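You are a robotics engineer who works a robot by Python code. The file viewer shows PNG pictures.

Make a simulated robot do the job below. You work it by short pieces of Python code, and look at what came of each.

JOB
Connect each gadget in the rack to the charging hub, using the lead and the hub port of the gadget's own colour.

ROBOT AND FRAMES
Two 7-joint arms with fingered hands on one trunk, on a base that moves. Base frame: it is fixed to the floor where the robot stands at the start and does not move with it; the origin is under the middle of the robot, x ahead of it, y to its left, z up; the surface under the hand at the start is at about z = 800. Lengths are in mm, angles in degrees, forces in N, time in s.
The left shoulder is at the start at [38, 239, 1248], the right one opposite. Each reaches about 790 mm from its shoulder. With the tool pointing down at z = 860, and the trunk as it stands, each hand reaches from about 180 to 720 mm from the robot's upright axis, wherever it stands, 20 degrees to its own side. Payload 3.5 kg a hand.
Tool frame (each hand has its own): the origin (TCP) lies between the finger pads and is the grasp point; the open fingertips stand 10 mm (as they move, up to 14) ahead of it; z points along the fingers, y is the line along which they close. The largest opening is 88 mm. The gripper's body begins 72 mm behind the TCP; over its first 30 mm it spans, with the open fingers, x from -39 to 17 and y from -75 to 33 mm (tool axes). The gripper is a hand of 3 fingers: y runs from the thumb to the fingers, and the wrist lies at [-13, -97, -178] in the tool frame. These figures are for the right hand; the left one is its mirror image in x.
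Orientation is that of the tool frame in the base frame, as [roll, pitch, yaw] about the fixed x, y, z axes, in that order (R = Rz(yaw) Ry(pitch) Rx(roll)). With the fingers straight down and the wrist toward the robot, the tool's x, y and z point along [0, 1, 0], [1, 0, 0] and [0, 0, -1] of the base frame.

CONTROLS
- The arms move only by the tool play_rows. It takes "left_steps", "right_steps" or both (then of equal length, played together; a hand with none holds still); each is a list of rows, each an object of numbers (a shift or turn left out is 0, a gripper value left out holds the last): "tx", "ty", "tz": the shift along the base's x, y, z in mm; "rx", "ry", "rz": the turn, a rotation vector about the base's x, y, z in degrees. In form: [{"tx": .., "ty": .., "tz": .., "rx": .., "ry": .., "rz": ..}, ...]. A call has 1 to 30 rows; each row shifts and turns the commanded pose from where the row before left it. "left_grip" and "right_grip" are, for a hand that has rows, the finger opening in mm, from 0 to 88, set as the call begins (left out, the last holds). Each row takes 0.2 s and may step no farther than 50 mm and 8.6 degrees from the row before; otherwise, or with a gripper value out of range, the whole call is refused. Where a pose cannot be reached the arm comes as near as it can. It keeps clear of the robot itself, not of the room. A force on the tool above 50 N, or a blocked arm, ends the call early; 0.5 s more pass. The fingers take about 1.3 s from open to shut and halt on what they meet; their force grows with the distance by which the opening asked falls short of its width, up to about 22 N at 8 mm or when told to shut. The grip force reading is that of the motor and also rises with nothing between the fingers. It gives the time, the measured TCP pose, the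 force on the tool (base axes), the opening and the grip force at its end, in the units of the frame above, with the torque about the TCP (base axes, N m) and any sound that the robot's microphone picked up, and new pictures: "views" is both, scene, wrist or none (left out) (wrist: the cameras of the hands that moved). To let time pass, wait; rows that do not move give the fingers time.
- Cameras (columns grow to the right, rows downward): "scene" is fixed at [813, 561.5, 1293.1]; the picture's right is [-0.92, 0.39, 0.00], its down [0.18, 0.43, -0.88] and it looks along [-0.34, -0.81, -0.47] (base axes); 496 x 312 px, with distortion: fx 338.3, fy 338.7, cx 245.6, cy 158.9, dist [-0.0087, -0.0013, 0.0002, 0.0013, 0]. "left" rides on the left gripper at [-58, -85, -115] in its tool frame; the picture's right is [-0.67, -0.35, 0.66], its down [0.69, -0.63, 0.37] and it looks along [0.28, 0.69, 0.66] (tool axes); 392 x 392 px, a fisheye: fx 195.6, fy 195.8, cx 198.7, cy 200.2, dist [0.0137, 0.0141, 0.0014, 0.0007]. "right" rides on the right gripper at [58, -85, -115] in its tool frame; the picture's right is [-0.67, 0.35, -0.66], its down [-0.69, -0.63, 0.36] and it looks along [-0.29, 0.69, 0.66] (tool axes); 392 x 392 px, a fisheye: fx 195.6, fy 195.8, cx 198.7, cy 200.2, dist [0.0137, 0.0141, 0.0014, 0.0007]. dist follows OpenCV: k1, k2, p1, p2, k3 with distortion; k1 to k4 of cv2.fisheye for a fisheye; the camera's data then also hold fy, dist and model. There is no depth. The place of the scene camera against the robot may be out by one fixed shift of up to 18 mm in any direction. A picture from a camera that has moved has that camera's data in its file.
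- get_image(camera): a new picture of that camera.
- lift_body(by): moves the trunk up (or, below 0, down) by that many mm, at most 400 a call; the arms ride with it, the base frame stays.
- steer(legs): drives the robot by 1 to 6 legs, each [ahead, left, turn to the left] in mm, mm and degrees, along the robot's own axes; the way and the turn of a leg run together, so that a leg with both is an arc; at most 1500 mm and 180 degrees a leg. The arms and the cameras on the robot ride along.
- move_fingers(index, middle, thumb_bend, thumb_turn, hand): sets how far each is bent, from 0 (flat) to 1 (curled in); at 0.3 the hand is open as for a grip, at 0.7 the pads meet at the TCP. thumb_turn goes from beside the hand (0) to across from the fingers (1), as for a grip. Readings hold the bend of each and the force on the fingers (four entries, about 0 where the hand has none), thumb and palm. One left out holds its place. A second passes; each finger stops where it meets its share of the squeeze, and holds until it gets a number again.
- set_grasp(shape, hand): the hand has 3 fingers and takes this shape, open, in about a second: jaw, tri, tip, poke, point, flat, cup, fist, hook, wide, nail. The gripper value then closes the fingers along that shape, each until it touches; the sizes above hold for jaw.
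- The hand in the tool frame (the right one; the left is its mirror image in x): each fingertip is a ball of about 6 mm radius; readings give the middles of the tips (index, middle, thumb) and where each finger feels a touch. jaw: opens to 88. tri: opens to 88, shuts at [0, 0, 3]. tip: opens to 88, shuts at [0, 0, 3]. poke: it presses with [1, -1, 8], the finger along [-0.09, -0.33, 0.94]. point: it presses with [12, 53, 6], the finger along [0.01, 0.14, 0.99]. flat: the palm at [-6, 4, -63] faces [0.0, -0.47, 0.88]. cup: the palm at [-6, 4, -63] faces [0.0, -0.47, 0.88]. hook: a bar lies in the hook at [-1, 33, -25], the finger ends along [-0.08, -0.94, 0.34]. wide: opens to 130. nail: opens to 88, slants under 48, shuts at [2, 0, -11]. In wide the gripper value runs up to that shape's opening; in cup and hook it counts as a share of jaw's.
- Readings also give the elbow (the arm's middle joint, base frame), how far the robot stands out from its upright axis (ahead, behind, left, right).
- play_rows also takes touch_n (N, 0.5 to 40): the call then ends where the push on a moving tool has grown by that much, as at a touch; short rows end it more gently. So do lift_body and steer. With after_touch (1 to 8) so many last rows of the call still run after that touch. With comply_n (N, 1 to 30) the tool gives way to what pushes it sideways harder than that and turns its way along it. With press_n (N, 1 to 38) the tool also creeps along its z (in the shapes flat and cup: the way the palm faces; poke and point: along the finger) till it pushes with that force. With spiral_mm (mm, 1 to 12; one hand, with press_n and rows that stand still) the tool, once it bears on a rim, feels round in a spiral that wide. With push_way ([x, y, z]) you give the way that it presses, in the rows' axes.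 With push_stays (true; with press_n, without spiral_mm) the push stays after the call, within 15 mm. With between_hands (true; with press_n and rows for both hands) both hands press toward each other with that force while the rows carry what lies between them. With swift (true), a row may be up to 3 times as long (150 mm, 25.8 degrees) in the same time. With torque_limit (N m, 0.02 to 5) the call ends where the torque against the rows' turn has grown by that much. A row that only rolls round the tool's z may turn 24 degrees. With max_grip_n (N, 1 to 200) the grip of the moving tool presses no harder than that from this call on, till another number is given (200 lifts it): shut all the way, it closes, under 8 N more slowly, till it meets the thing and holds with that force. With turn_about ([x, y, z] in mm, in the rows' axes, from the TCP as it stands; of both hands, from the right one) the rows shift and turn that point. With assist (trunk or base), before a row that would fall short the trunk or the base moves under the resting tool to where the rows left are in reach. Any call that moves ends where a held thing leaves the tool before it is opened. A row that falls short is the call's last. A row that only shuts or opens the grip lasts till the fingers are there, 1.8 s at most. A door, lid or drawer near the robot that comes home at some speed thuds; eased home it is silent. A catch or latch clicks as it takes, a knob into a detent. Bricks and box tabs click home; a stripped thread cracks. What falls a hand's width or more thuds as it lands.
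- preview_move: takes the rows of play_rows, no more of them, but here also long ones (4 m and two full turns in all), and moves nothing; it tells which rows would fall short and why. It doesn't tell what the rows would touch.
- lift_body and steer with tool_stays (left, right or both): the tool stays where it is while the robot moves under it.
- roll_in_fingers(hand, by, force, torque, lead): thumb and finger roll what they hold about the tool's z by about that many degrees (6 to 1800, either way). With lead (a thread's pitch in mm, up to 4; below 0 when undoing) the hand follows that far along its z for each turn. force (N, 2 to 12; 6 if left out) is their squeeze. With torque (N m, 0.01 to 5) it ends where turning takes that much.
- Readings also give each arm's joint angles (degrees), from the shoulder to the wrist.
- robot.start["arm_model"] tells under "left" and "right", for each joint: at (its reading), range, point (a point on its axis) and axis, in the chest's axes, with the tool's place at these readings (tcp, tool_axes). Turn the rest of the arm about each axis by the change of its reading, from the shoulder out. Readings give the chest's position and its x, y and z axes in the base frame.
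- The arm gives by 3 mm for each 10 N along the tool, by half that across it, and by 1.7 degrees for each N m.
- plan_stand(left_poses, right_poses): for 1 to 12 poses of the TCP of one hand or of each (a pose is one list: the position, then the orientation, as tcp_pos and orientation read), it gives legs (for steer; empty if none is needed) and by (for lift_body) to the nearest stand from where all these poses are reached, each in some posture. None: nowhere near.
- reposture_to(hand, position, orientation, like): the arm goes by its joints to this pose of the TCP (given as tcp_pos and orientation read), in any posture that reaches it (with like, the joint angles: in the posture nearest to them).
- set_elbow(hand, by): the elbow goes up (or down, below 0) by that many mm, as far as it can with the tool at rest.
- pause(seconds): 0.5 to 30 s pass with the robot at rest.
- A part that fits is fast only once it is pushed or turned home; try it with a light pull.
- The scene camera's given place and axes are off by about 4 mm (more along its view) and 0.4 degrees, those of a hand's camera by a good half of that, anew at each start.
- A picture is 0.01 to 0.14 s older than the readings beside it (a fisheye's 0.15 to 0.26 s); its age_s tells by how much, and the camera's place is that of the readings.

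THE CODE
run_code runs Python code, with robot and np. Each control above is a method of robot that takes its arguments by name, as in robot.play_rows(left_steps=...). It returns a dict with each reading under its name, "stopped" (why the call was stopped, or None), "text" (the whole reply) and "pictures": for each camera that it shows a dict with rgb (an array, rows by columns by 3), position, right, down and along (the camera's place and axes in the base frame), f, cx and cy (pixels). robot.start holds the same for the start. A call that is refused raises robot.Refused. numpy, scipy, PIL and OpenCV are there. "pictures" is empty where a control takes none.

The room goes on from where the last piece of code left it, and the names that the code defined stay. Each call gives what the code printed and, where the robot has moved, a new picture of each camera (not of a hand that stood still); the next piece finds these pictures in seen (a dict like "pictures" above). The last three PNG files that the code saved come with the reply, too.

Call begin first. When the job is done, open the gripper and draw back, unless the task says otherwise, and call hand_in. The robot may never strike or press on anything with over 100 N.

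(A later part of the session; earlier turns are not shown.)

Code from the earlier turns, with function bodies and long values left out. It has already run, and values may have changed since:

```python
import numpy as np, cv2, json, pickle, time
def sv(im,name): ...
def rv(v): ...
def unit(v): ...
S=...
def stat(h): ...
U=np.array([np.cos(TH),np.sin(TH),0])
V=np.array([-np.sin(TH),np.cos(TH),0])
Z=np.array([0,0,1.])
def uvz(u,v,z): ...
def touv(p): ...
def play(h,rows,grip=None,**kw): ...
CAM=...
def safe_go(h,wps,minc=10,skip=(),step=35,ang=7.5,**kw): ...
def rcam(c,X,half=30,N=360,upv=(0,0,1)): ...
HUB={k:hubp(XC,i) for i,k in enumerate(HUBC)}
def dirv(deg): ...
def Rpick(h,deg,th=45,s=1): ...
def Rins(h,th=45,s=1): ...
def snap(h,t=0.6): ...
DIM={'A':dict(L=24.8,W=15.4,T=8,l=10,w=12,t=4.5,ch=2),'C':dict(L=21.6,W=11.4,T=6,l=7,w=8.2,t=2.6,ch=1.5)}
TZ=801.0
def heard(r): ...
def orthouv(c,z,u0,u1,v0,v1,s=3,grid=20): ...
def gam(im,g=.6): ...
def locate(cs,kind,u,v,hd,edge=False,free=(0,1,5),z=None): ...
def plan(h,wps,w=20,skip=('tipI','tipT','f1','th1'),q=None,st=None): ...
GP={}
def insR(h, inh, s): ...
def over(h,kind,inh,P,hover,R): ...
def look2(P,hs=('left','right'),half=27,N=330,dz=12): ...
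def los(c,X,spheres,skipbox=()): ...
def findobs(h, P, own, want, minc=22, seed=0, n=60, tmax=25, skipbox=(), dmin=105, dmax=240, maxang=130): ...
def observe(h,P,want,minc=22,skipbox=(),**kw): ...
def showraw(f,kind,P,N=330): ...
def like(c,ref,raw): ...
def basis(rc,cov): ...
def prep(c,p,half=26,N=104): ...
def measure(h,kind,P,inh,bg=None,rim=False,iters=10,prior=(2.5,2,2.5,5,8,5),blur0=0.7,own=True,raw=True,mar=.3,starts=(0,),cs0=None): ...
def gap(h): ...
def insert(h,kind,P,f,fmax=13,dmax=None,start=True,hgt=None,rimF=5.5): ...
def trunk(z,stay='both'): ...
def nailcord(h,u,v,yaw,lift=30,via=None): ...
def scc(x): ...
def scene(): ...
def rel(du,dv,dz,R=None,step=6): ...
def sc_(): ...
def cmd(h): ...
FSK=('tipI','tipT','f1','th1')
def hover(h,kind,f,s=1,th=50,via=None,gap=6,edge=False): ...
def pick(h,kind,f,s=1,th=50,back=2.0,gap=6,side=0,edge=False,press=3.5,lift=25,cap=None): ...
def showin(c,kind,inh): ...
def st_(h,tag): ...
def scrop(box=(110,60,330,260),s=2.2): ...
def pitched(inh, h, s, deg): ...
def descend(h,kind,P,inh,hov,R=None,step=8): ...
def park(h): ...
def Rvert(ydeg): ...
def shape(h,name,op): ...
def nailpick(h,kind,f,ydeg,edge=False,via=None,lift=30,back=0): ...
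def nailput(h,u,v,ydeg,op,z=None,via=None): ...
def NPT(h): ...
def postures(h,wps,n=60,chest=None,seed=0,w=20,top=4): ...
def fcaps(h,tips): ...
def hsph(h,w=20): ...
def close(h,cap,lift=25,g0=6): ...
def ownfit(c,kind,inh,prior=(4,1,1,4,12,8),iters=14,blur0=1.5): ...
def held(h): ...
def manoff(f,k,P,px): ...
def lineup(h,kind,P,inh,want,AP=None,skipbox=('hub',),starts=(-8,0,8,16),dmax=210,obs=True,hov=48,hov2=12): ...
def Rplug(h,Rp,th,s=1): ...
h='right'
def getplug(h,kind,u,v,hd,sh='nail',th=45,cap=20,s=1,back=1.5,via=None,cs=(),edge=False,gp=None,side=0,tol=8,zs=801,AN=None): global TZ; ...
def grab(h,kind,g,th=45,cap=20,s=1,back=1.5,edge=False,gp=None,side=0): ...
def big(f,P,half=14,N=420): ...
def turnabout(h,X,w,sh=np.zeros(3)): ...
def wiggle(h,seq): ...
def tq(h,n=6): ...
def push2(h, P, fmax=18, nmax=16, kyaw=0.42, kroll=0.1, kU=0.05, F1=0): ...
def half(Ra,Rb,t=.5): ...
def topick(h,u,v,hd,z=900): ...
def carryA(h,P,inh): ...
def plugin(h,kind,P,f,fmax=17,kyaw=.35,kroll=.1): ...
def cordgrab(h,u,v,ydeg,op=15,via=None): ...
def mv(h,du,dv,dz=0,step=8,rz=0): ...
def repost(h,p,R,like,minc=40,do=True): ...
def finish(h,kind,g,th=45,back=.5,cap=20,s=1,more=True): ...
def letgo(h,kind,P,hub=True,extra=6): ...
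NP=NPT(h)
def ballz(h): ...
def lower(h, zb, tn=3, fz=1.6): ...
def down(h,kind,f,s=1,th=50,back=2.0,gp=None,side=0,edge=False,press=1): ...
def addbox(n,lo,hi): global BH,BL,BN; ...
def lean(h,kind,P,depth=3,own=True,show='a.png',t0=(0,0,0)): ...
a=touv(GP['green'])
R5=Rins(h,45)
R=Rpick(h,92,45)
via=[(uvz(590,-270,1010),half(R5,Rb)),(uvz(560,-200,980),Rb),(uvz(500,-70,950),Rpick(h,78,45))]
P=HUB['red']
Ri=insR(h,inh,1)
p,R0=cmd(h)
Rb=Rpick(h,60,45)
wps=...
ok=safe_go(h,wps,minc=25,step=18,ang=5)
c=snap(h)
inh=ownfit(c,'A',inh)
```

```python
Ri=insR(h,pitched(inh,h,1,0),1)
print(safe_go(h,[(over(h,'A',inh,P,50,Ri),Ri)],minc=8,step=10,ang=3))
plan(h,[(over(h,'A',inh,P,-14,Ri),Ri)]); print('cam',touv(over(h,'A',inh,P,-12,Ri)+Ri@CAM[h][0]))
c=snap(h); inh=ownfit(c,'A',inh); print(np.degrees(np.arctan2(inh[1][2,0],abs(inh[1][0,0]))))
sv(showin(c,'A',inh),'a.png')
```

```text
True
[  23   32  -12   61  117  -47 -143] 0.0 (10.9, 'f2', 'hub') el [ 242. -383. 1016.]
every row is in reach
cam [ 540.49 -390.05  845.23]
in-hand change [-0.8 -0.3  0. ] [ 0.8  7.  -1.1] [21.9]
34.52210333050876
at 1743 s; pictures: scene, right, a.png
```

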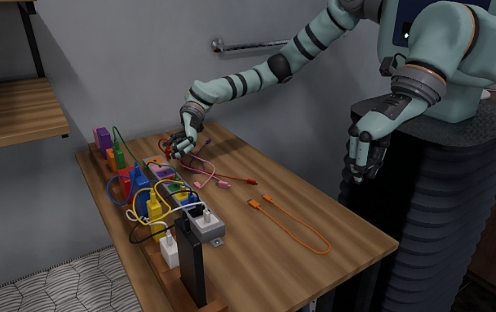

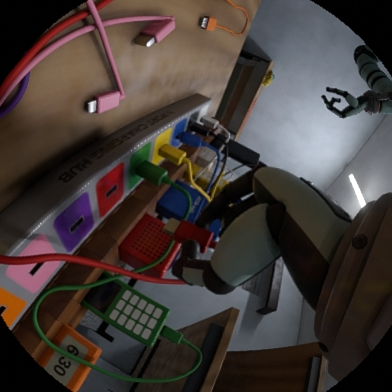

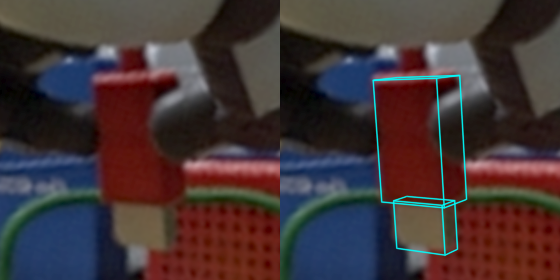

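```python
play(h,[{'tx':0}]*4,grip=0,max_grip_n=200); st_(h,'tight')
c=snap(h); inh=ownfit(c,'A',inh); Ri=insR(h,inh,1); print(np.degrees(np.arctan2(inh[1][2,0],abs(inh[1][0,0]))))
print(safe_go(h,[(over(h,'A',inh,P,50,Ri),Ri)],minc=8,step=10,ang=3))
S.el=(0.25,0.45); S.vmin=-330
f=lineup(h,'A',P,inh,unit(-U*.82+V*.45+Z*.35),starts=(-8,0,8),dmax=235)
```

```text
tight gap 24.8 ff 8.3 8.4 Fz -0.6 ballz [105.5, 106.9] 
in-hand change [-0.2 -0.1 -0.1] [-0.1 -0.6  2.5] [21.4]
33.81591478793033
True
view left True of 60 D 221 dir [-0.83  0.44  0.35] tcp [ 612. -153.  872.] (34.3, 'tipI', 'hub')
starts [(-8, 0.59), (0, 0.56), (8, 0.66)]
tip-port [ 0.1  1.7 11.8] tilt [-1.2  2.6 -1.1] anch [(0.9, 0.98), (0.8, 0.89)] sd [0.3 0.3 0.5 2.4 1.6 1.1] sc [16.8 10.6] centre-ball [ 3.2  0.2 -1.4]
tip-port [-0.4 -0.8  4.3] tilt [0.9 1.3 0.7] anch [(0.9, 0.98), (0.9, 0.65)] sd [0.2 0.4 0.6 2.  1.9 1.1] sc [17.9 17.2] centre-ball [ 4.   0.4 -2. ]
at 1754 s; pictures: scene, right, left, m.png
```

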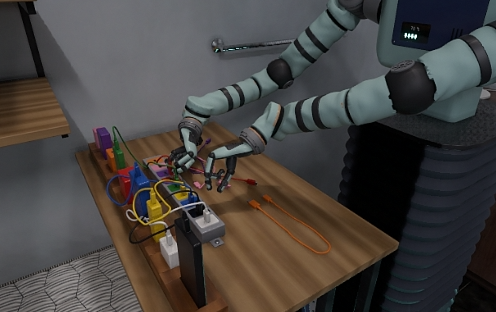

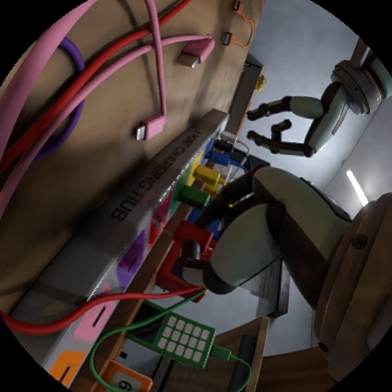

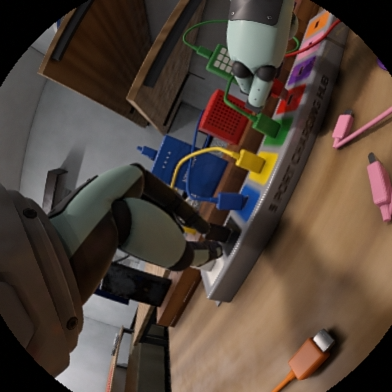

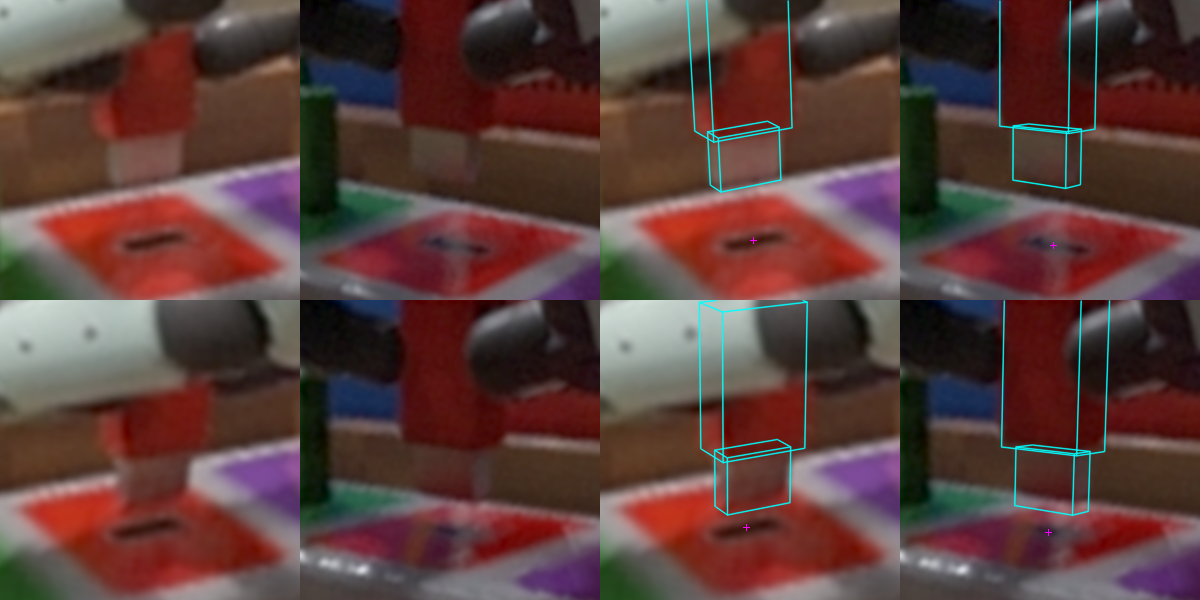

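```python
ok=plugin(h,'A',P,f,kyaw=.25,fmax=15); print(ok, S.r.get('right_touch'))
sv(look2(P),'a.png')
```

```text
1.5:0(-2,0)g9,w24 0.5:-0(-1,1)g9,w24 -0.5:0(-1,1)g9,w24 -1.5:0(-2,-1)g9,w24 -2.5:0(-1,0)g9,w24 -3.5:1(-1,1)g10,w24 -4.5:2(-2,0)g20,w23 -5.5:2(-1,-1)g17,w23 -6.5:4(-1,1)g18,w24
1:5(-1,0)T-30,w24 2:9(0,-0)T-40,w24 3:8(-2,0)T-20,w24 4:8(-2,0)T-10,w24 5:8(-1,0)T-20,w24 6:9(-2,0)T40,w24 7:11(-1,0)T-20,w24 8:9(-2,1)T-10,w24 9:8(-1,-0)T20,w24 heard: snap 10:9(-1,1)T-10,w24
True [[1.9, 7.3, -10.2], None, [1.7, -9.3, -9.9]]
at 1771 s; pictures: scene, right, a.png
```

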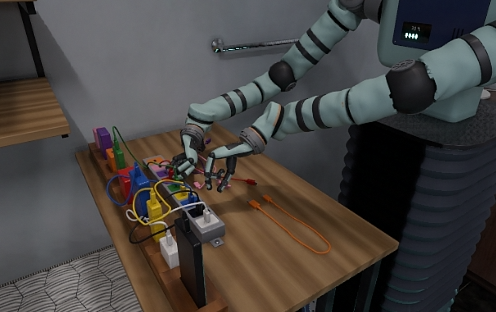

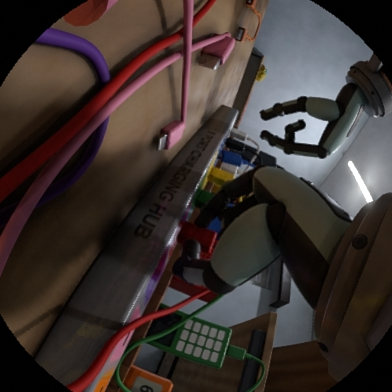

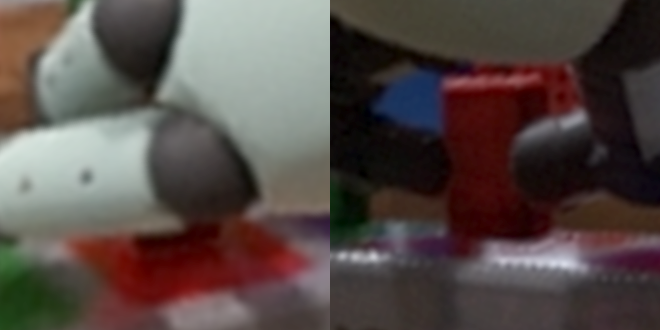

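```python
letgo(h,'A',P,extra=5)
mv(h,-10,0,50,step=8); print(S.r[h+'_ft_force'])
sv(scrop((120,100,300,230),5),'b.png')
```

```text
unload 9.4 6.6 3.2 1.4 1.5 0.1 -3.8
  open gap 33.3 ff 2.4 0.1 Fz -0.2 ballz [45.6, 42.7] 
True
[0.3, 0.3, -0.1]
at 1788 s; pictures: scene, right, left, a.png, b.png
```

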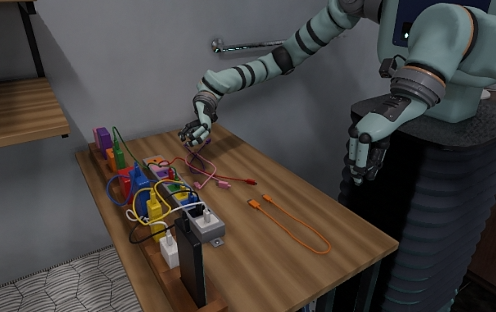

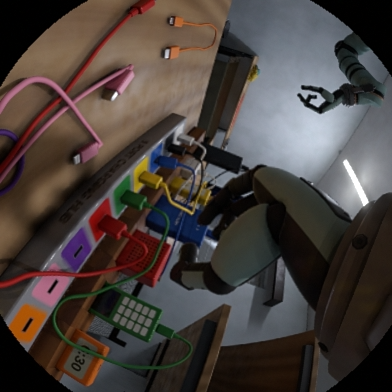

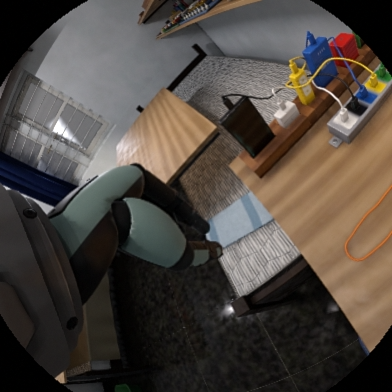

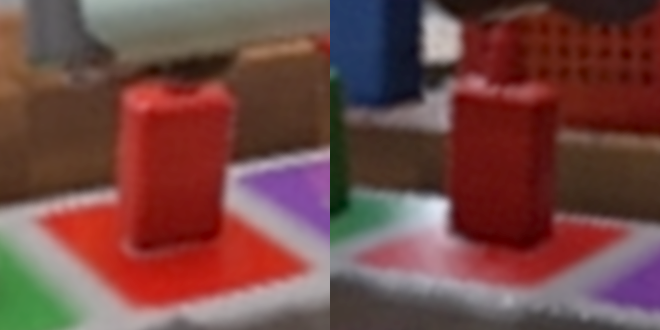

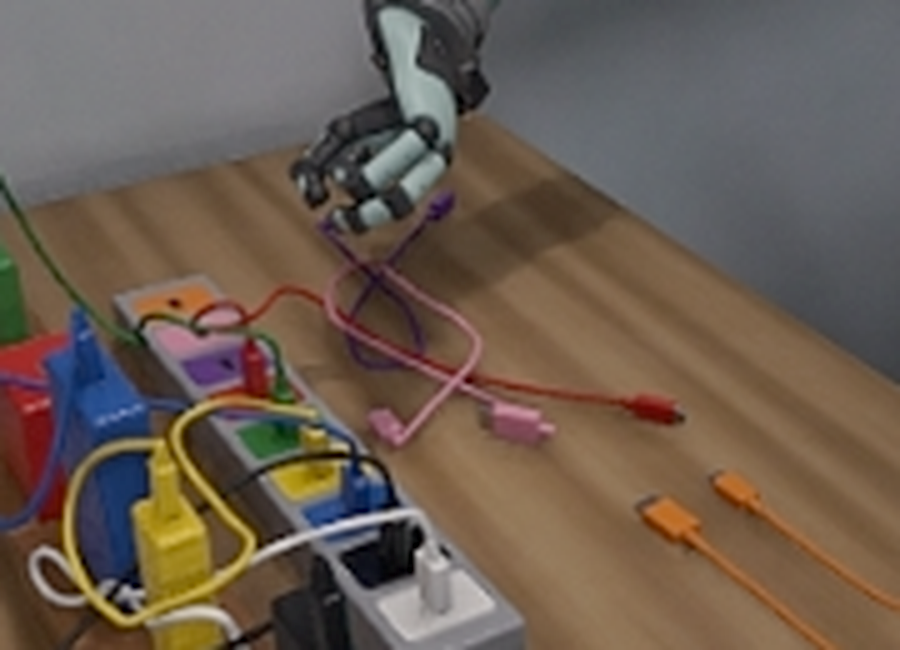

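```python
p,R0=cmd(h); Rb=Rpick(h,60,45)
print(safe_go(h,[(uvz(600,-330,990),half(R0,Rb)),(uvz(560,-380,980),Rb),(uvz(540,-430,950),Rpick(h,30,25))],minc=25)); c0=snap(h)
sv(gam(orthouv(c0,804,400,680,-540,-170,s=3)),'a.png')
print(safe_go(h,[(uvz(600,-380,950),Rpick(h,50,10))],minc=25)); c1=snap(h)
sv(gam(orthouv(c1,804,400,680,-540,-170,s=3)),'b.png')
```

```text
True
True
at 1796 s; pictures: scene, right, a.png, b.png
```

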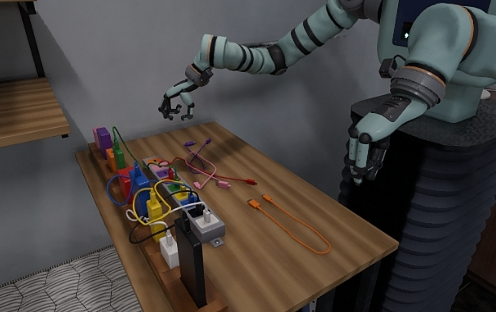

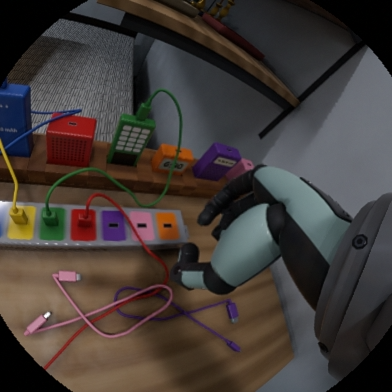

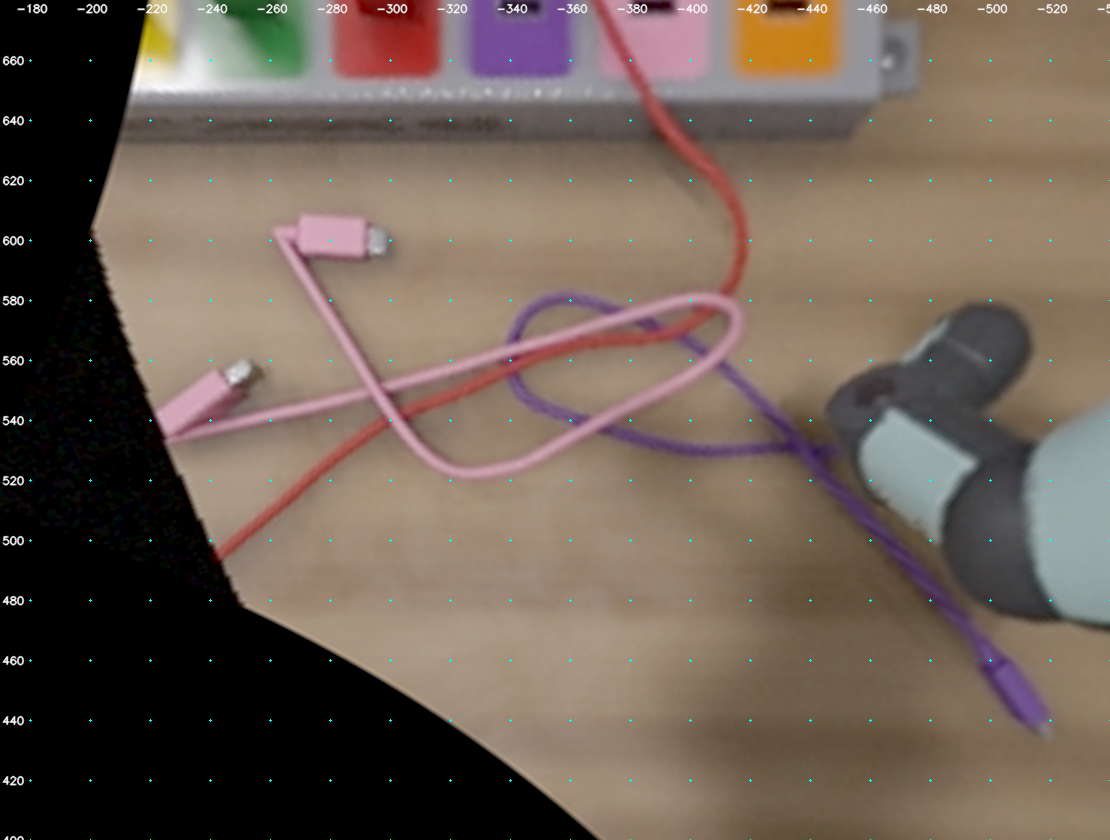

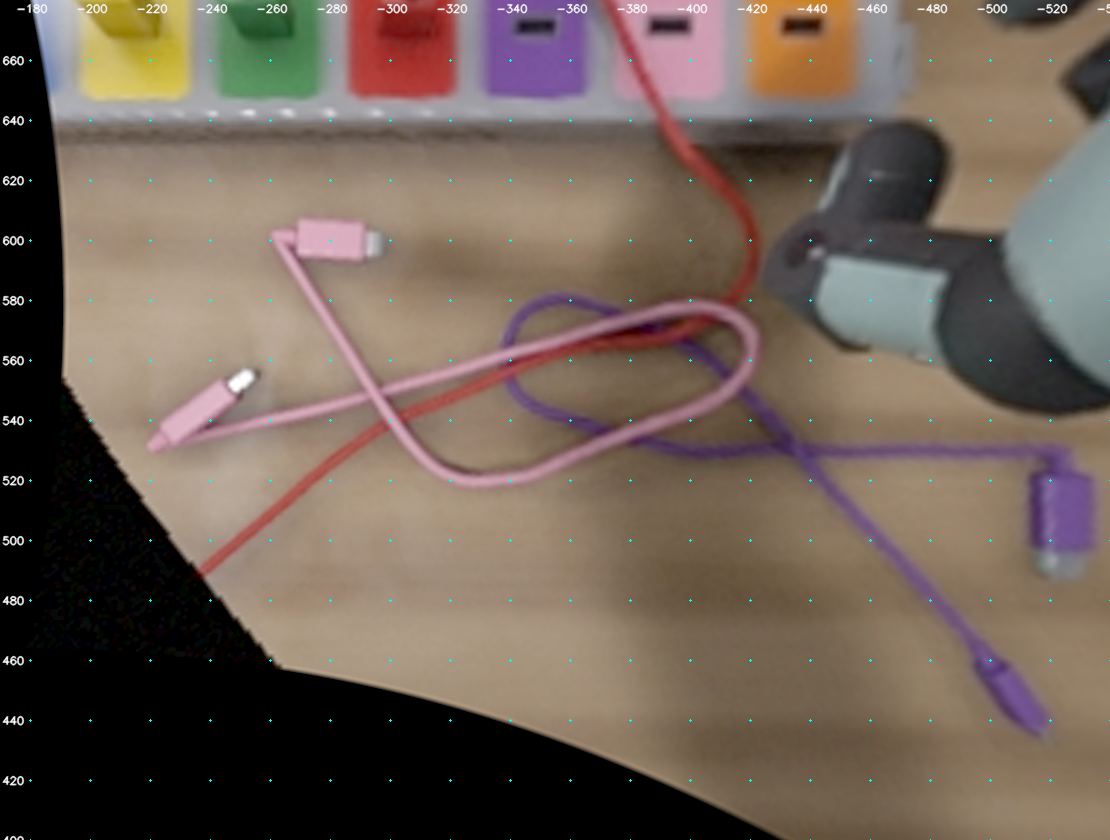

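```python
shape(h,'tip',24); NP=NPT(h)
R=Rvert(35)
print(safe_go(h,[(uvz(570,-300,940),Rvert(0)),(uvz(565,-235,880),R)],minc=20)); c2=snap(h)
g=locate([c1,c2],'A',540,-235,-55,edge=True); sv(gam(g['im']),'p.png')
sv(gam(orthouv(c2,808,490,620,-300,-170,s=5,grid=10)),'a.png')
plan(h,[(uvz(570,-100,880),Rvert(70)),(uvz(585,30,830),Rvert(100))])
```

```text
True
plug [ 540.8 -236.1  808.7] head -52.2 sd [0.5 0.5 0.5] sc [29.4 31.3] off 0.7 step 0.17
[ 40  34 -41  85  89 -72 -14] 0.0 (76.8, 'f2', 'hub') el [ 317. -365. 1063.]
[ 58   5 -43  36 103 -78 -57] 0.5 (47.0, 'f2', 'table') el [ 373. -197. 1090.]
every row is in reach
at 1804 s; pictures: scene, right, p.png, a.png
```

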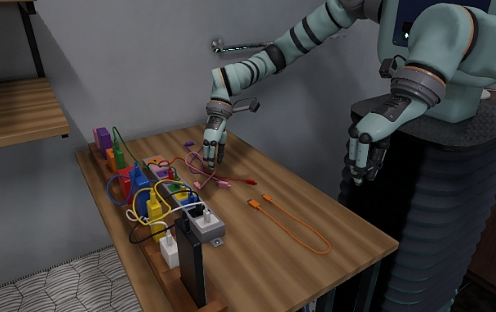

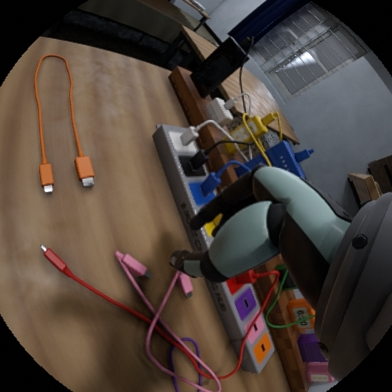

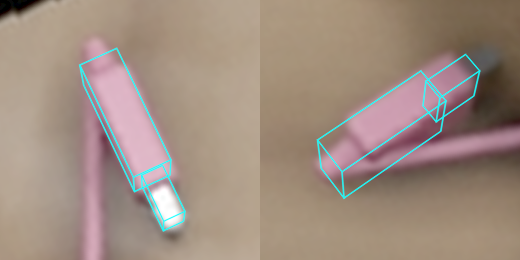

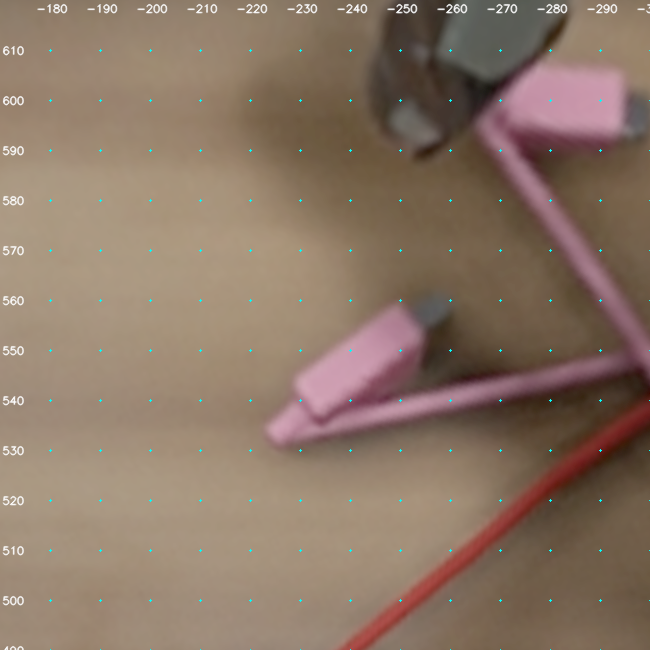

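```python
g=locate([c2],'A',545,-240,-52,edge=True); sv(gam(g['im']),'p.png')
yd=g['hd']+90; R=Rvert(yd); play(h,[{'tx':0}]*3,grip=17)
b=g['p']+dirv(g['hd'])*3; b[2]=TZ+28; tgt=b-R@NP
assert safe_go(h,[(tgt+Z*20,R),(tgt,R)],minc=0,skip=FSK,step=15)
c=snap(h,.5); e=tgt-c['tp2']; play(h,[dict(tx=e[0],ty=e[1])])
play(h,[dict(tz=-4)]*2); lower(h,11); st_(h,'down')
play(h,[{'tx':0}]*6,grip=0,max_grip_n=7); st_(h,'closed')
if held(h):
    mv(h,0,0,12,step=3); st_(h,'lift')
    print(safe_go(h,[(uvz(565,-150,850),Rvert(55)),(uvz(580,-40,845),Rvert(85)),(uvz(582,25,835),Rvert(100))],minc=5,step=10,ang=4)); st_(h,'there')
sv(scrop((120,100,360,300),3.5),'b.png')
```

```text
plug [ 544.1 -241.1  808.7] head -55.0 sd [0.7 0.7 0.6] sc [27.5] off 0.0 step 0.03
  down gap 29.3 ff 0.0 0.0 Fz 0.3 ballz [10.0, 9.3] 
  closed gap 15.8 ff 8.1 8.0 Fz 0.4 ballz [8.1, 9.5] 
  lift gap 15.8 ff 8.0 8.0 Fz 0.7 ballz [21.2, 22.6] 
True
  there gap 15.8 ff 7.9 8.0 Fz 0.4 ballz [30.1, 31.5]
at 1820 s; pictures: scene, right, p.png, b.png
```

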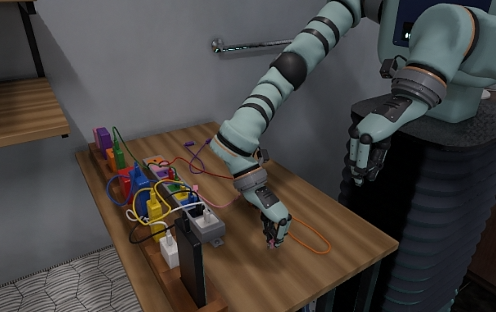

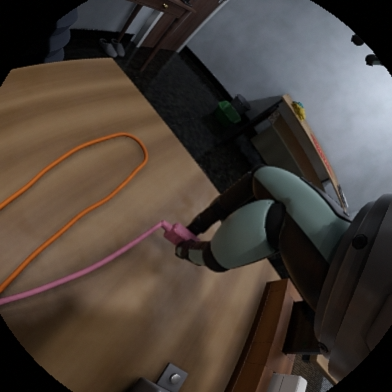

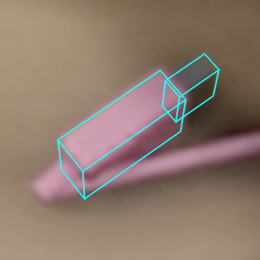

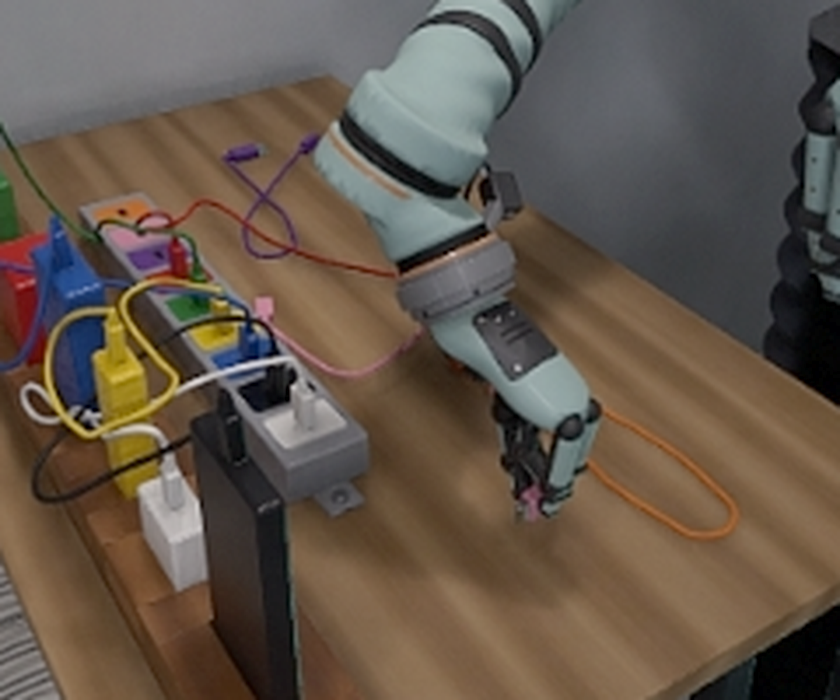

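```python
p,R0=cmd(h); X=p+R0@NP; ax=dirv(10); D=rv(ax*42); R1=D@R0; print(touv(R1[:,2]))
X1=uvz(578,10,TZ+22); plan(h,[(X1-R1@NP,R1),(X1-Z*8-R1@NP,R1)])
if safe_go(h,[(X1-R1@NP,R1)],minc=2,skip=('tipI','tipT'),step=8,ang=4):
    lower(h,13); st_(h,'low')
    play(h,[{'tx':0}]*5,grip=40); mv(h,0,-6,12,step=4); mv(h,0,0,40)
    p,R0=cmd(h); print(safe_go(h,[(uvz(590,-40,910),Rvert(60))],minc=15))
c0=snap(h); sv(gam(orthouv(c0,804,460,660,-260,80,s=3)),'a.png')
```

```text
[-0.12  0.66 -0.74]
[  56    3  -18    6  138 -100  -92] 29.8 (6.8, 'flange', 'hub') el [ 371. -197. 1088.]
[ 49   5 -21  21 136 -96 -87] 33.0 (-0.6, 'flange', 'hub') el [ 349. -218. 1058.]
right hand would fall short: row 2, 3, 4 (row 2: the arm is stretched; short by 2.0 mm and 3.0 degrees; the last pose is in reach with the trunk moved by -100.0 mm; with assist the robot looks for a place from which the rows are in reach)
NOT DONE [  56.    3.  -18.    6.  138. -100.  -92.] 29.8 (6.8, 'flange', 'hub') right hand would fall short: row 2, 3 (row 2: the arm is stretched; short by 2.0 mm and 3.0 degrees; the last pose is in reach with the trunk moved by -100.0 mm; with assist the robot looks for a place from which the rows are in reach)
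at 1821 s; pictures: scene, a.png
```

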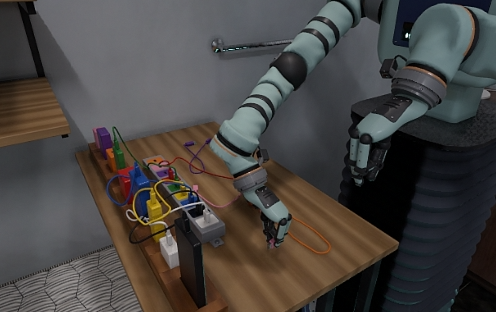

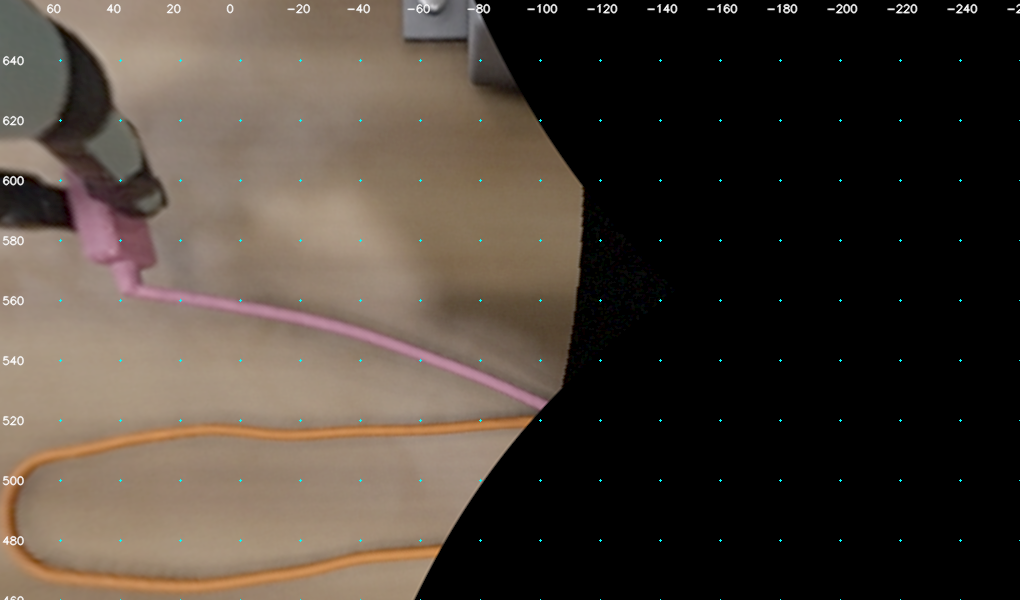

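```python
mv(h,0,-10,-12,step=4); lower(h,9); st_(h,'low')
play(h,[{'tx':0}]*5,grip=36); st_(h,'open')
mv(h,0,0,15-ballz(h),step=2); d=dirv(100); mv(h,d@U*24,d@V*24,0,step=3); st_(h,'pushed')
mv(h,0,-3,15,step=5); mv(h,0,0,35)
print(safe_go(h,[(uvz(590,-40,910),Rvert(50))],minc=15))
c0=snap(h); sv(gam(orthouv(c0,804,460,660,-260,80,s=3)),'a.png')
```

```text
low gap 15.8 ff 8.3 8.3 Fz 1.1 ballz [9.5, 10.9] 
  open gap 48.3 ff 0.1 0.0 Fz 0.1 ballz [10.2, 10.1] 
  pushed gap 49.7 ff 0.1 0.4 Fz 0.6 ballz [14.4, 14.1] 
True
at 1836 s; pictures: scene, right, a.png
```

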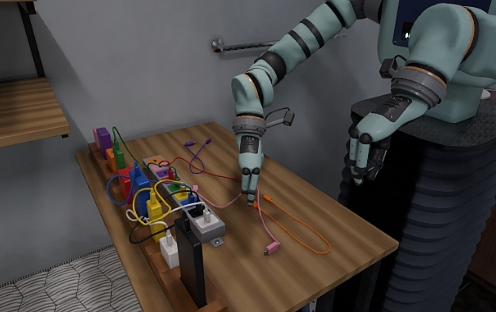

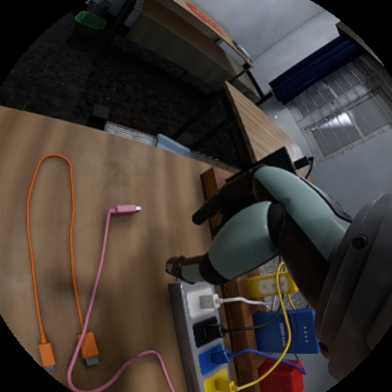

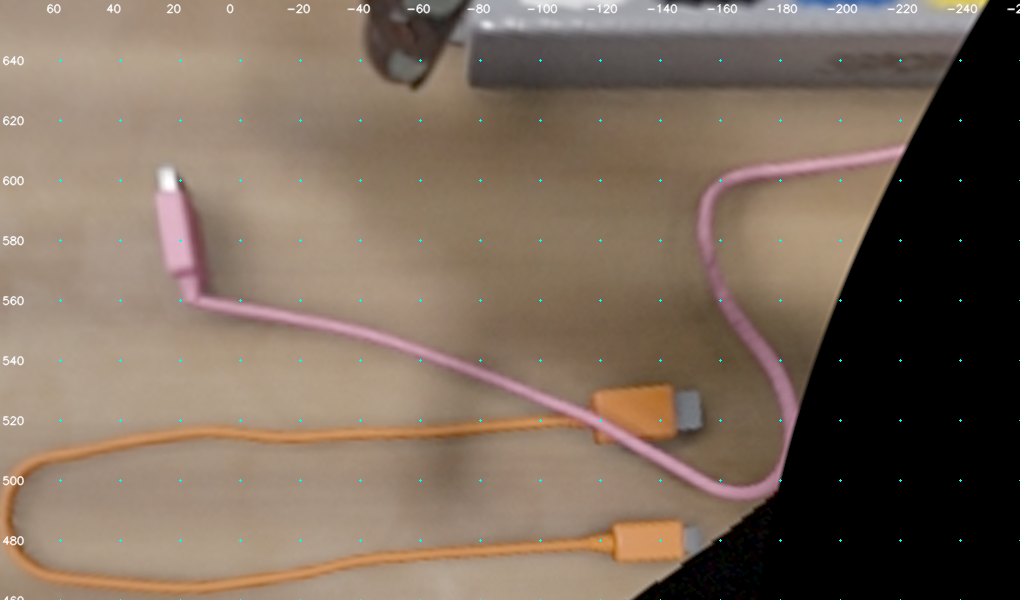

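```python
shape(h,'nail',26); NP=NPT(h)
print(safe_go(h,[(uvz(540,-150,930),Rpick(h,125,10)),(uvz(515,-205,890),Rpick(h,125,30))],minc=15))
c0=snap(h); sv(gam(orthouv(c0,804,420,600,-320,-120,s=4)),'a.png')
g=locate([c0,c2],'C',472,-213,128); sv(gam(g['im']),'p.png')
```

```text
True
plug [ 476.3 -214.8  804. ] head 116.4 sd [0.4 0.4 0.5] sc [19.3 25. ] off 0.4 step 0.24
at 1843 s; pictures: scene, right, a.png, p.png
```

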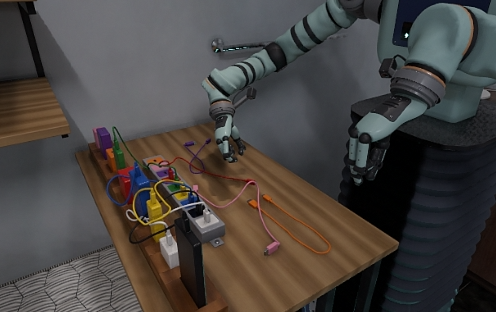

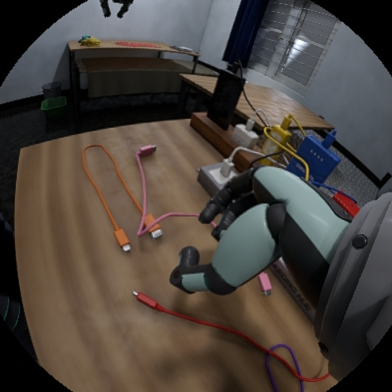

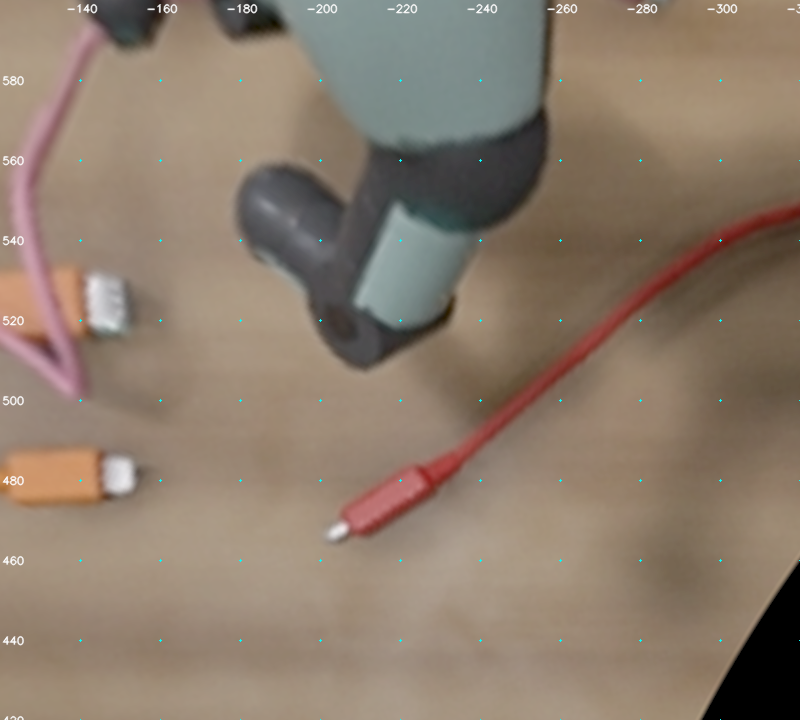

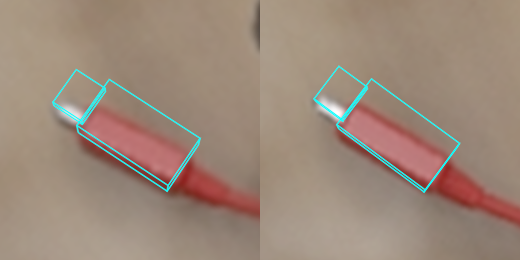

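```python
code='''
def topple(h,kind,g,sgn,ydeg,via=None,travel=26,dz=2.0):
    # push the top edge of a plug that stands on edge toward heading+90*sgn
    play(h,[{'tx':0}]*4,grip=2); NP=NPT(h); R=Rvert(ydeg); d=dirv(g['hd']+90*sgn); H=DIM[kind]['W']
    b=g['p']-d*(DIM[kind]['T']/2+11); b[2]=TZ+H+14; tgt=b-R@NP
    if not safe_go(h,(via or [])+[(tgt+Z*30,R),(tgt,R)],minc=2,skip=FSK,step=20): return False
    c=snap(h,.5); e=tgt-c['tp2']; play(h,[dict(tx=e[0],ty=e[1],tz=e[2])])
    play(h,[dict(tz=-4)]*3)
    r=play(h,[dict(tx=d[0]*2,ty=d[1]*2)]*int(travel/2),touch_n=6); st_(h,'pushed')
    play(h,[dict(tz=8)]*2+[dict(tz=15)]*3); return True
'''
open('lib47.py','w').write(code); exec(code)
g=locate([c0,c2],'C',475,-216,120,edge=True); sv(gam(g['im']),'p.png')
for yd in (120,105,-60): plan(h,[(g['p']+Z*50-Rvert(yd)@NP,Rvert(yd)),(g['p']+Z*8-Rvert(yd)@NP,Rvert(yd))])
```

```text
plug [ 473.6 -217.3  806.7] head 121.6 sd [0.5 0.5 0.3] sc [13.7 16. ] off 0.5 step 0.03
[  32   42  -36   82  122 -106  -60] 0.5 (65.4, 'f2', 'table') el [ 276. -411. 1061.]
[  30   38  -35   75  117 -104  -66] 0.0 (23.4, 'f2', 'table') el [ 273. -393. 1043.]
every row is in reach
[ 27  45 -33  88 116 -95 -52] 0.5 (65.4, 'f2', 'table') el [ 254. -426. 1058.]
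[ 26  40 -33  81 112 -92 -59] 0.0 (23.4, 'f2', 'table') el [ 251. -409. 1040.]
every row is in reach
[  11   14  -27  109   30 -138  135] 0.1 (65.4, 'f2', 'table') el [ 178. -295.  959.]
[  12   17  -32  102   28 -128  137] 0.0 (23.4, 'f2', 'table') el [ 181. -311.  963.]
every row is in reach
at 1843 s; pictures: scene, p.png
```

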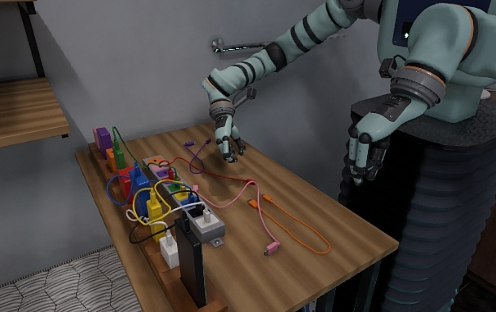

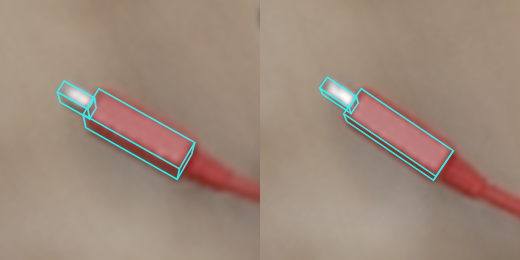

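```python
print(topple(h,'C',g,-1,118))
c0=snap(h); sv(gam(rcam(c0,g['p'],45,500)['rgb']),'a.png')
```

```text
pushed gap 14.2 ff 0.0 0.0 Fz -0.4 ballz [13.4, 13.5] 
True
at 1856 s; pictures: scene, right, a.png
```

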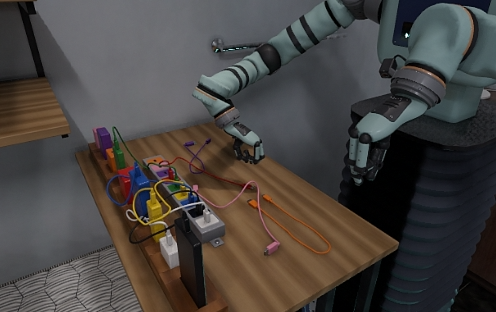

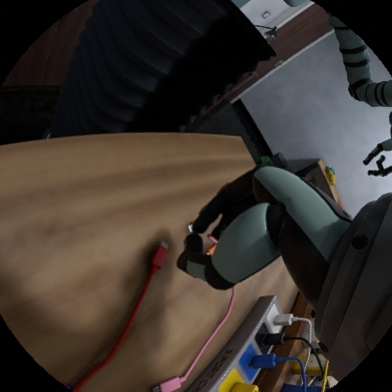

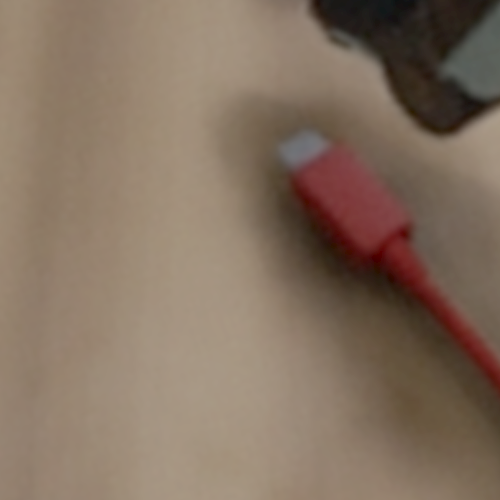

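```python
g=locate([c0],'C',482,-212,120); a=touv(g['p'])
inh=getplug(h,'C',a[0],a[1],g['hd'],back=0.5,gp=9,cs=[c0],via=[(uvz(490,-225,900),Rpick(h,150,20))])
```

```text
plug [ 483.8 -213.9  804. ] head 116.8 sd [0.9 0.8 1.3] sc [12.7] off 0.1 step 0.25
plug [ 484.2 -215.1  804. ] head 113.1 sd [0.6 0.5 1. ] sc [12.8  3.4 21.7] off 0.2 step 0.1
  odd touch gap 32.8 ff 2.0 0.0 Fz 2.1 ballz [13.0, 13.5] 
Traceback (most recent call last):
  File "code232", line 2, in <module>
    inh=getplug(h,'C',a[0],a[1],g['hd'],back=0.5,gp=9,cs=[c0],via=[(uvz(490,-225,900),Rpick(h,150,20))])
AssertionError
at 1868 s; pictures: scene, right, p.png
```

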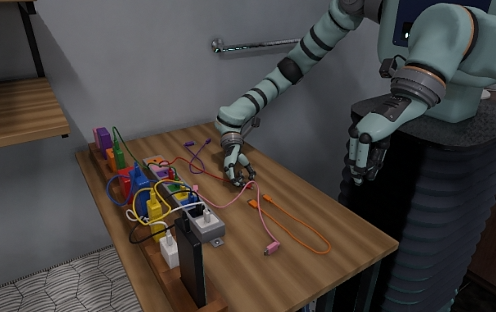

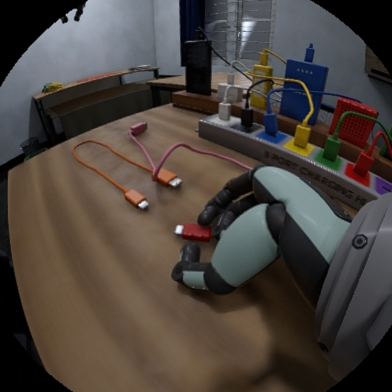

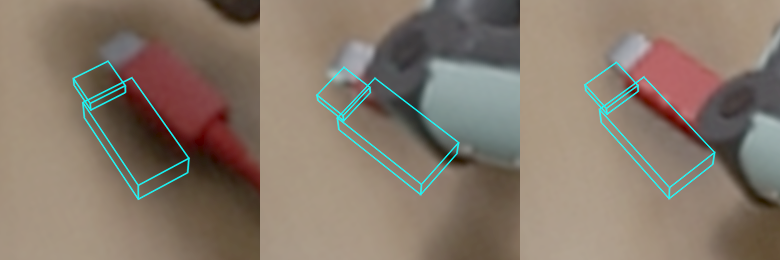

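```python
mv(h,0,0,12,step=4); d=dirv(25); mv(h,d@U*42,d@V*42,30,step=12)
c0=snap(h); g=locate([c0],'C',492,-211,115); sv(np.hstack([gam(g['im'])]),'p.png'); sv(gam(orthouv(c0,804,450,540,-260,-160,s=6,grid=10)),'a.png')
```

```text
plug [ 494.2 -210.7  804. ] head 124.7 sd [0.7 0.8 1.5] sc [21.4] off 0.0 step 0.06
at 1871 s; pictures: scene, right, p.png, a.png
```

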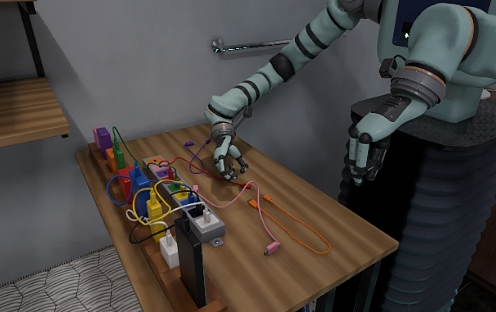

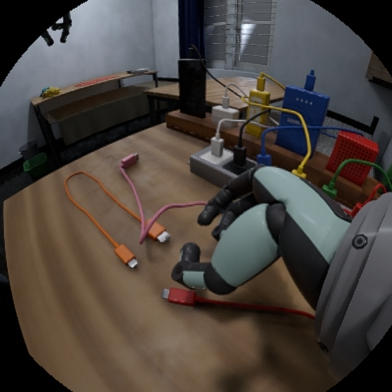

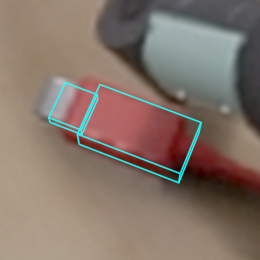

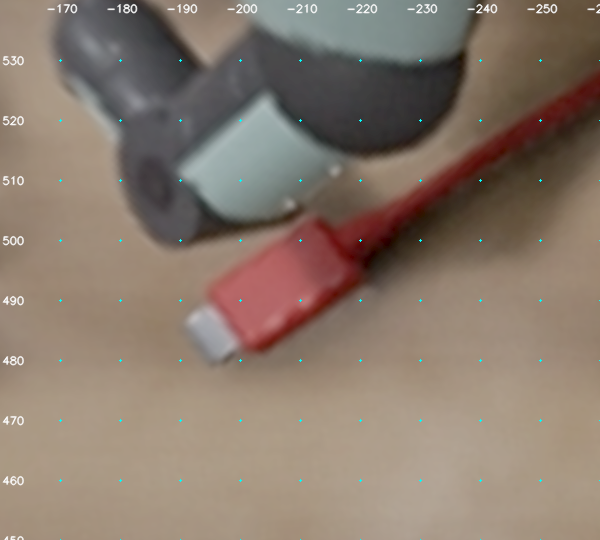

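```python
g=locate([c0],'C',491.5,-207,122); 
assert np.linalg.norm(touv(g['p'])[:2]-[492,-207.5])<2.5
inh=grab(h,'C',g,back=0.5,gp=10)
```

```text
plug [ 492.2 -207.4  804. ] head 125.5 sd [0.7 0.8 1.2] sc [16.3] off 0.0 step 0.12
  down gap 34.2 ff 0.4 1.0 Fz 2.1 ballz [6.7, 6.5] 
  closed gap 22.1 ff 5.2 5.0 Fz 2.0 ballz [6.6, 6.5] 
  tight gap 22.0 ff 7.5 7.5 Fz 1.2 ballz [29.2, 30.4] 
in-hand change [1.1 0.5 0.1] [ 2.7 -1.8 -1.6] [13.5]
theta 43.2 inh [ 1.9 -2.2 -8.5] tips [[3.0, 9.3, -9.2], [1.8, -12.7, -12.1]]
at 1884 s; pictures: scene, right, p.png
```

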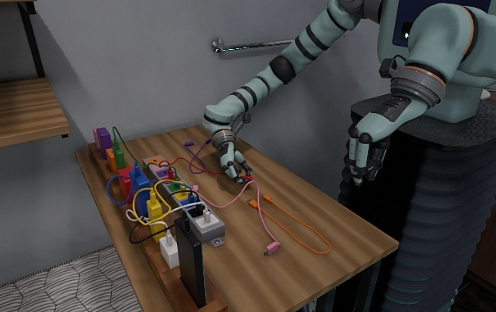

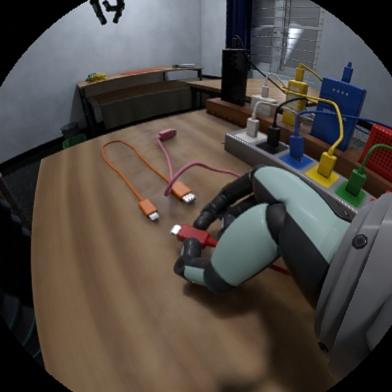

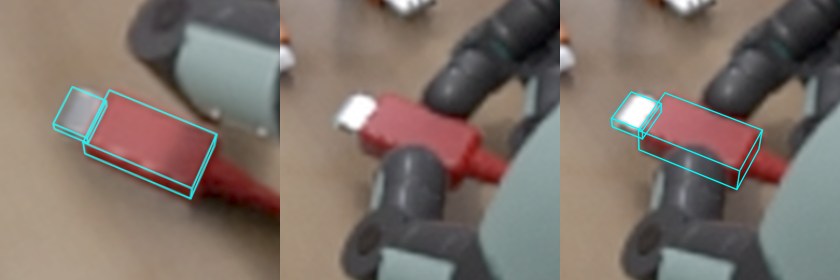

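```python
P=GP['red']; Ri=insR(h,inh,1); p,R0=cmd(h); Rb=Rpick(h,100,45)
wps=[(uvz(500,-215,900),R0),(uvz(560,-250,1000),Rb),(uvz(630,-280,1070),half(Rb,Ri)),(uvz(700,-290,1110),Ri)]
plan(h,wps)
ok=safe_go(h,wps,minc=25,step=18,ang=5); print(ok,held(h)); st_(h,'up')
trunk(1150)
c=snap(h); inh=ownfit(c,'C',inh); sv(showin(c,'C',inh),'a.png'); sv(scrop((70,40,310,260),3.5),'b.png')
```

```text
[ 22  50 -27  85 127 -72   2] 0.0 (57.6, 'f2', 'table') el [ 224. -451. 1065.]
[ 23  63 -23  98 113 -53  30] 0.0 (68.9, 'fore1.00', 'bar') el [ 216. -492. 1120.]
[ 38  58 -18  89 113 -70 -16] 0.3 (71.0, 'fore1.00', 'bar') el [ 277. -470. 1141.]
[ 46  50 -13  80 108 -78 -72] 0.3 (98.5, 'fore1.00', 'bar') el [ 319. -435. 1141.]
every row is in reach
True True
  up gap 20.2 ff 8.1 8.3 Fz -0.2 ballz [311.9, 314.0] 
trunk None [93.1, 14.9, 1151.8]
in-hand change [ 0.2  0.3 -0. ] [-0.1 -4.4 -0.2] [8.8]
at 1895 s; pictures: scene, right, a.png, b.png
```

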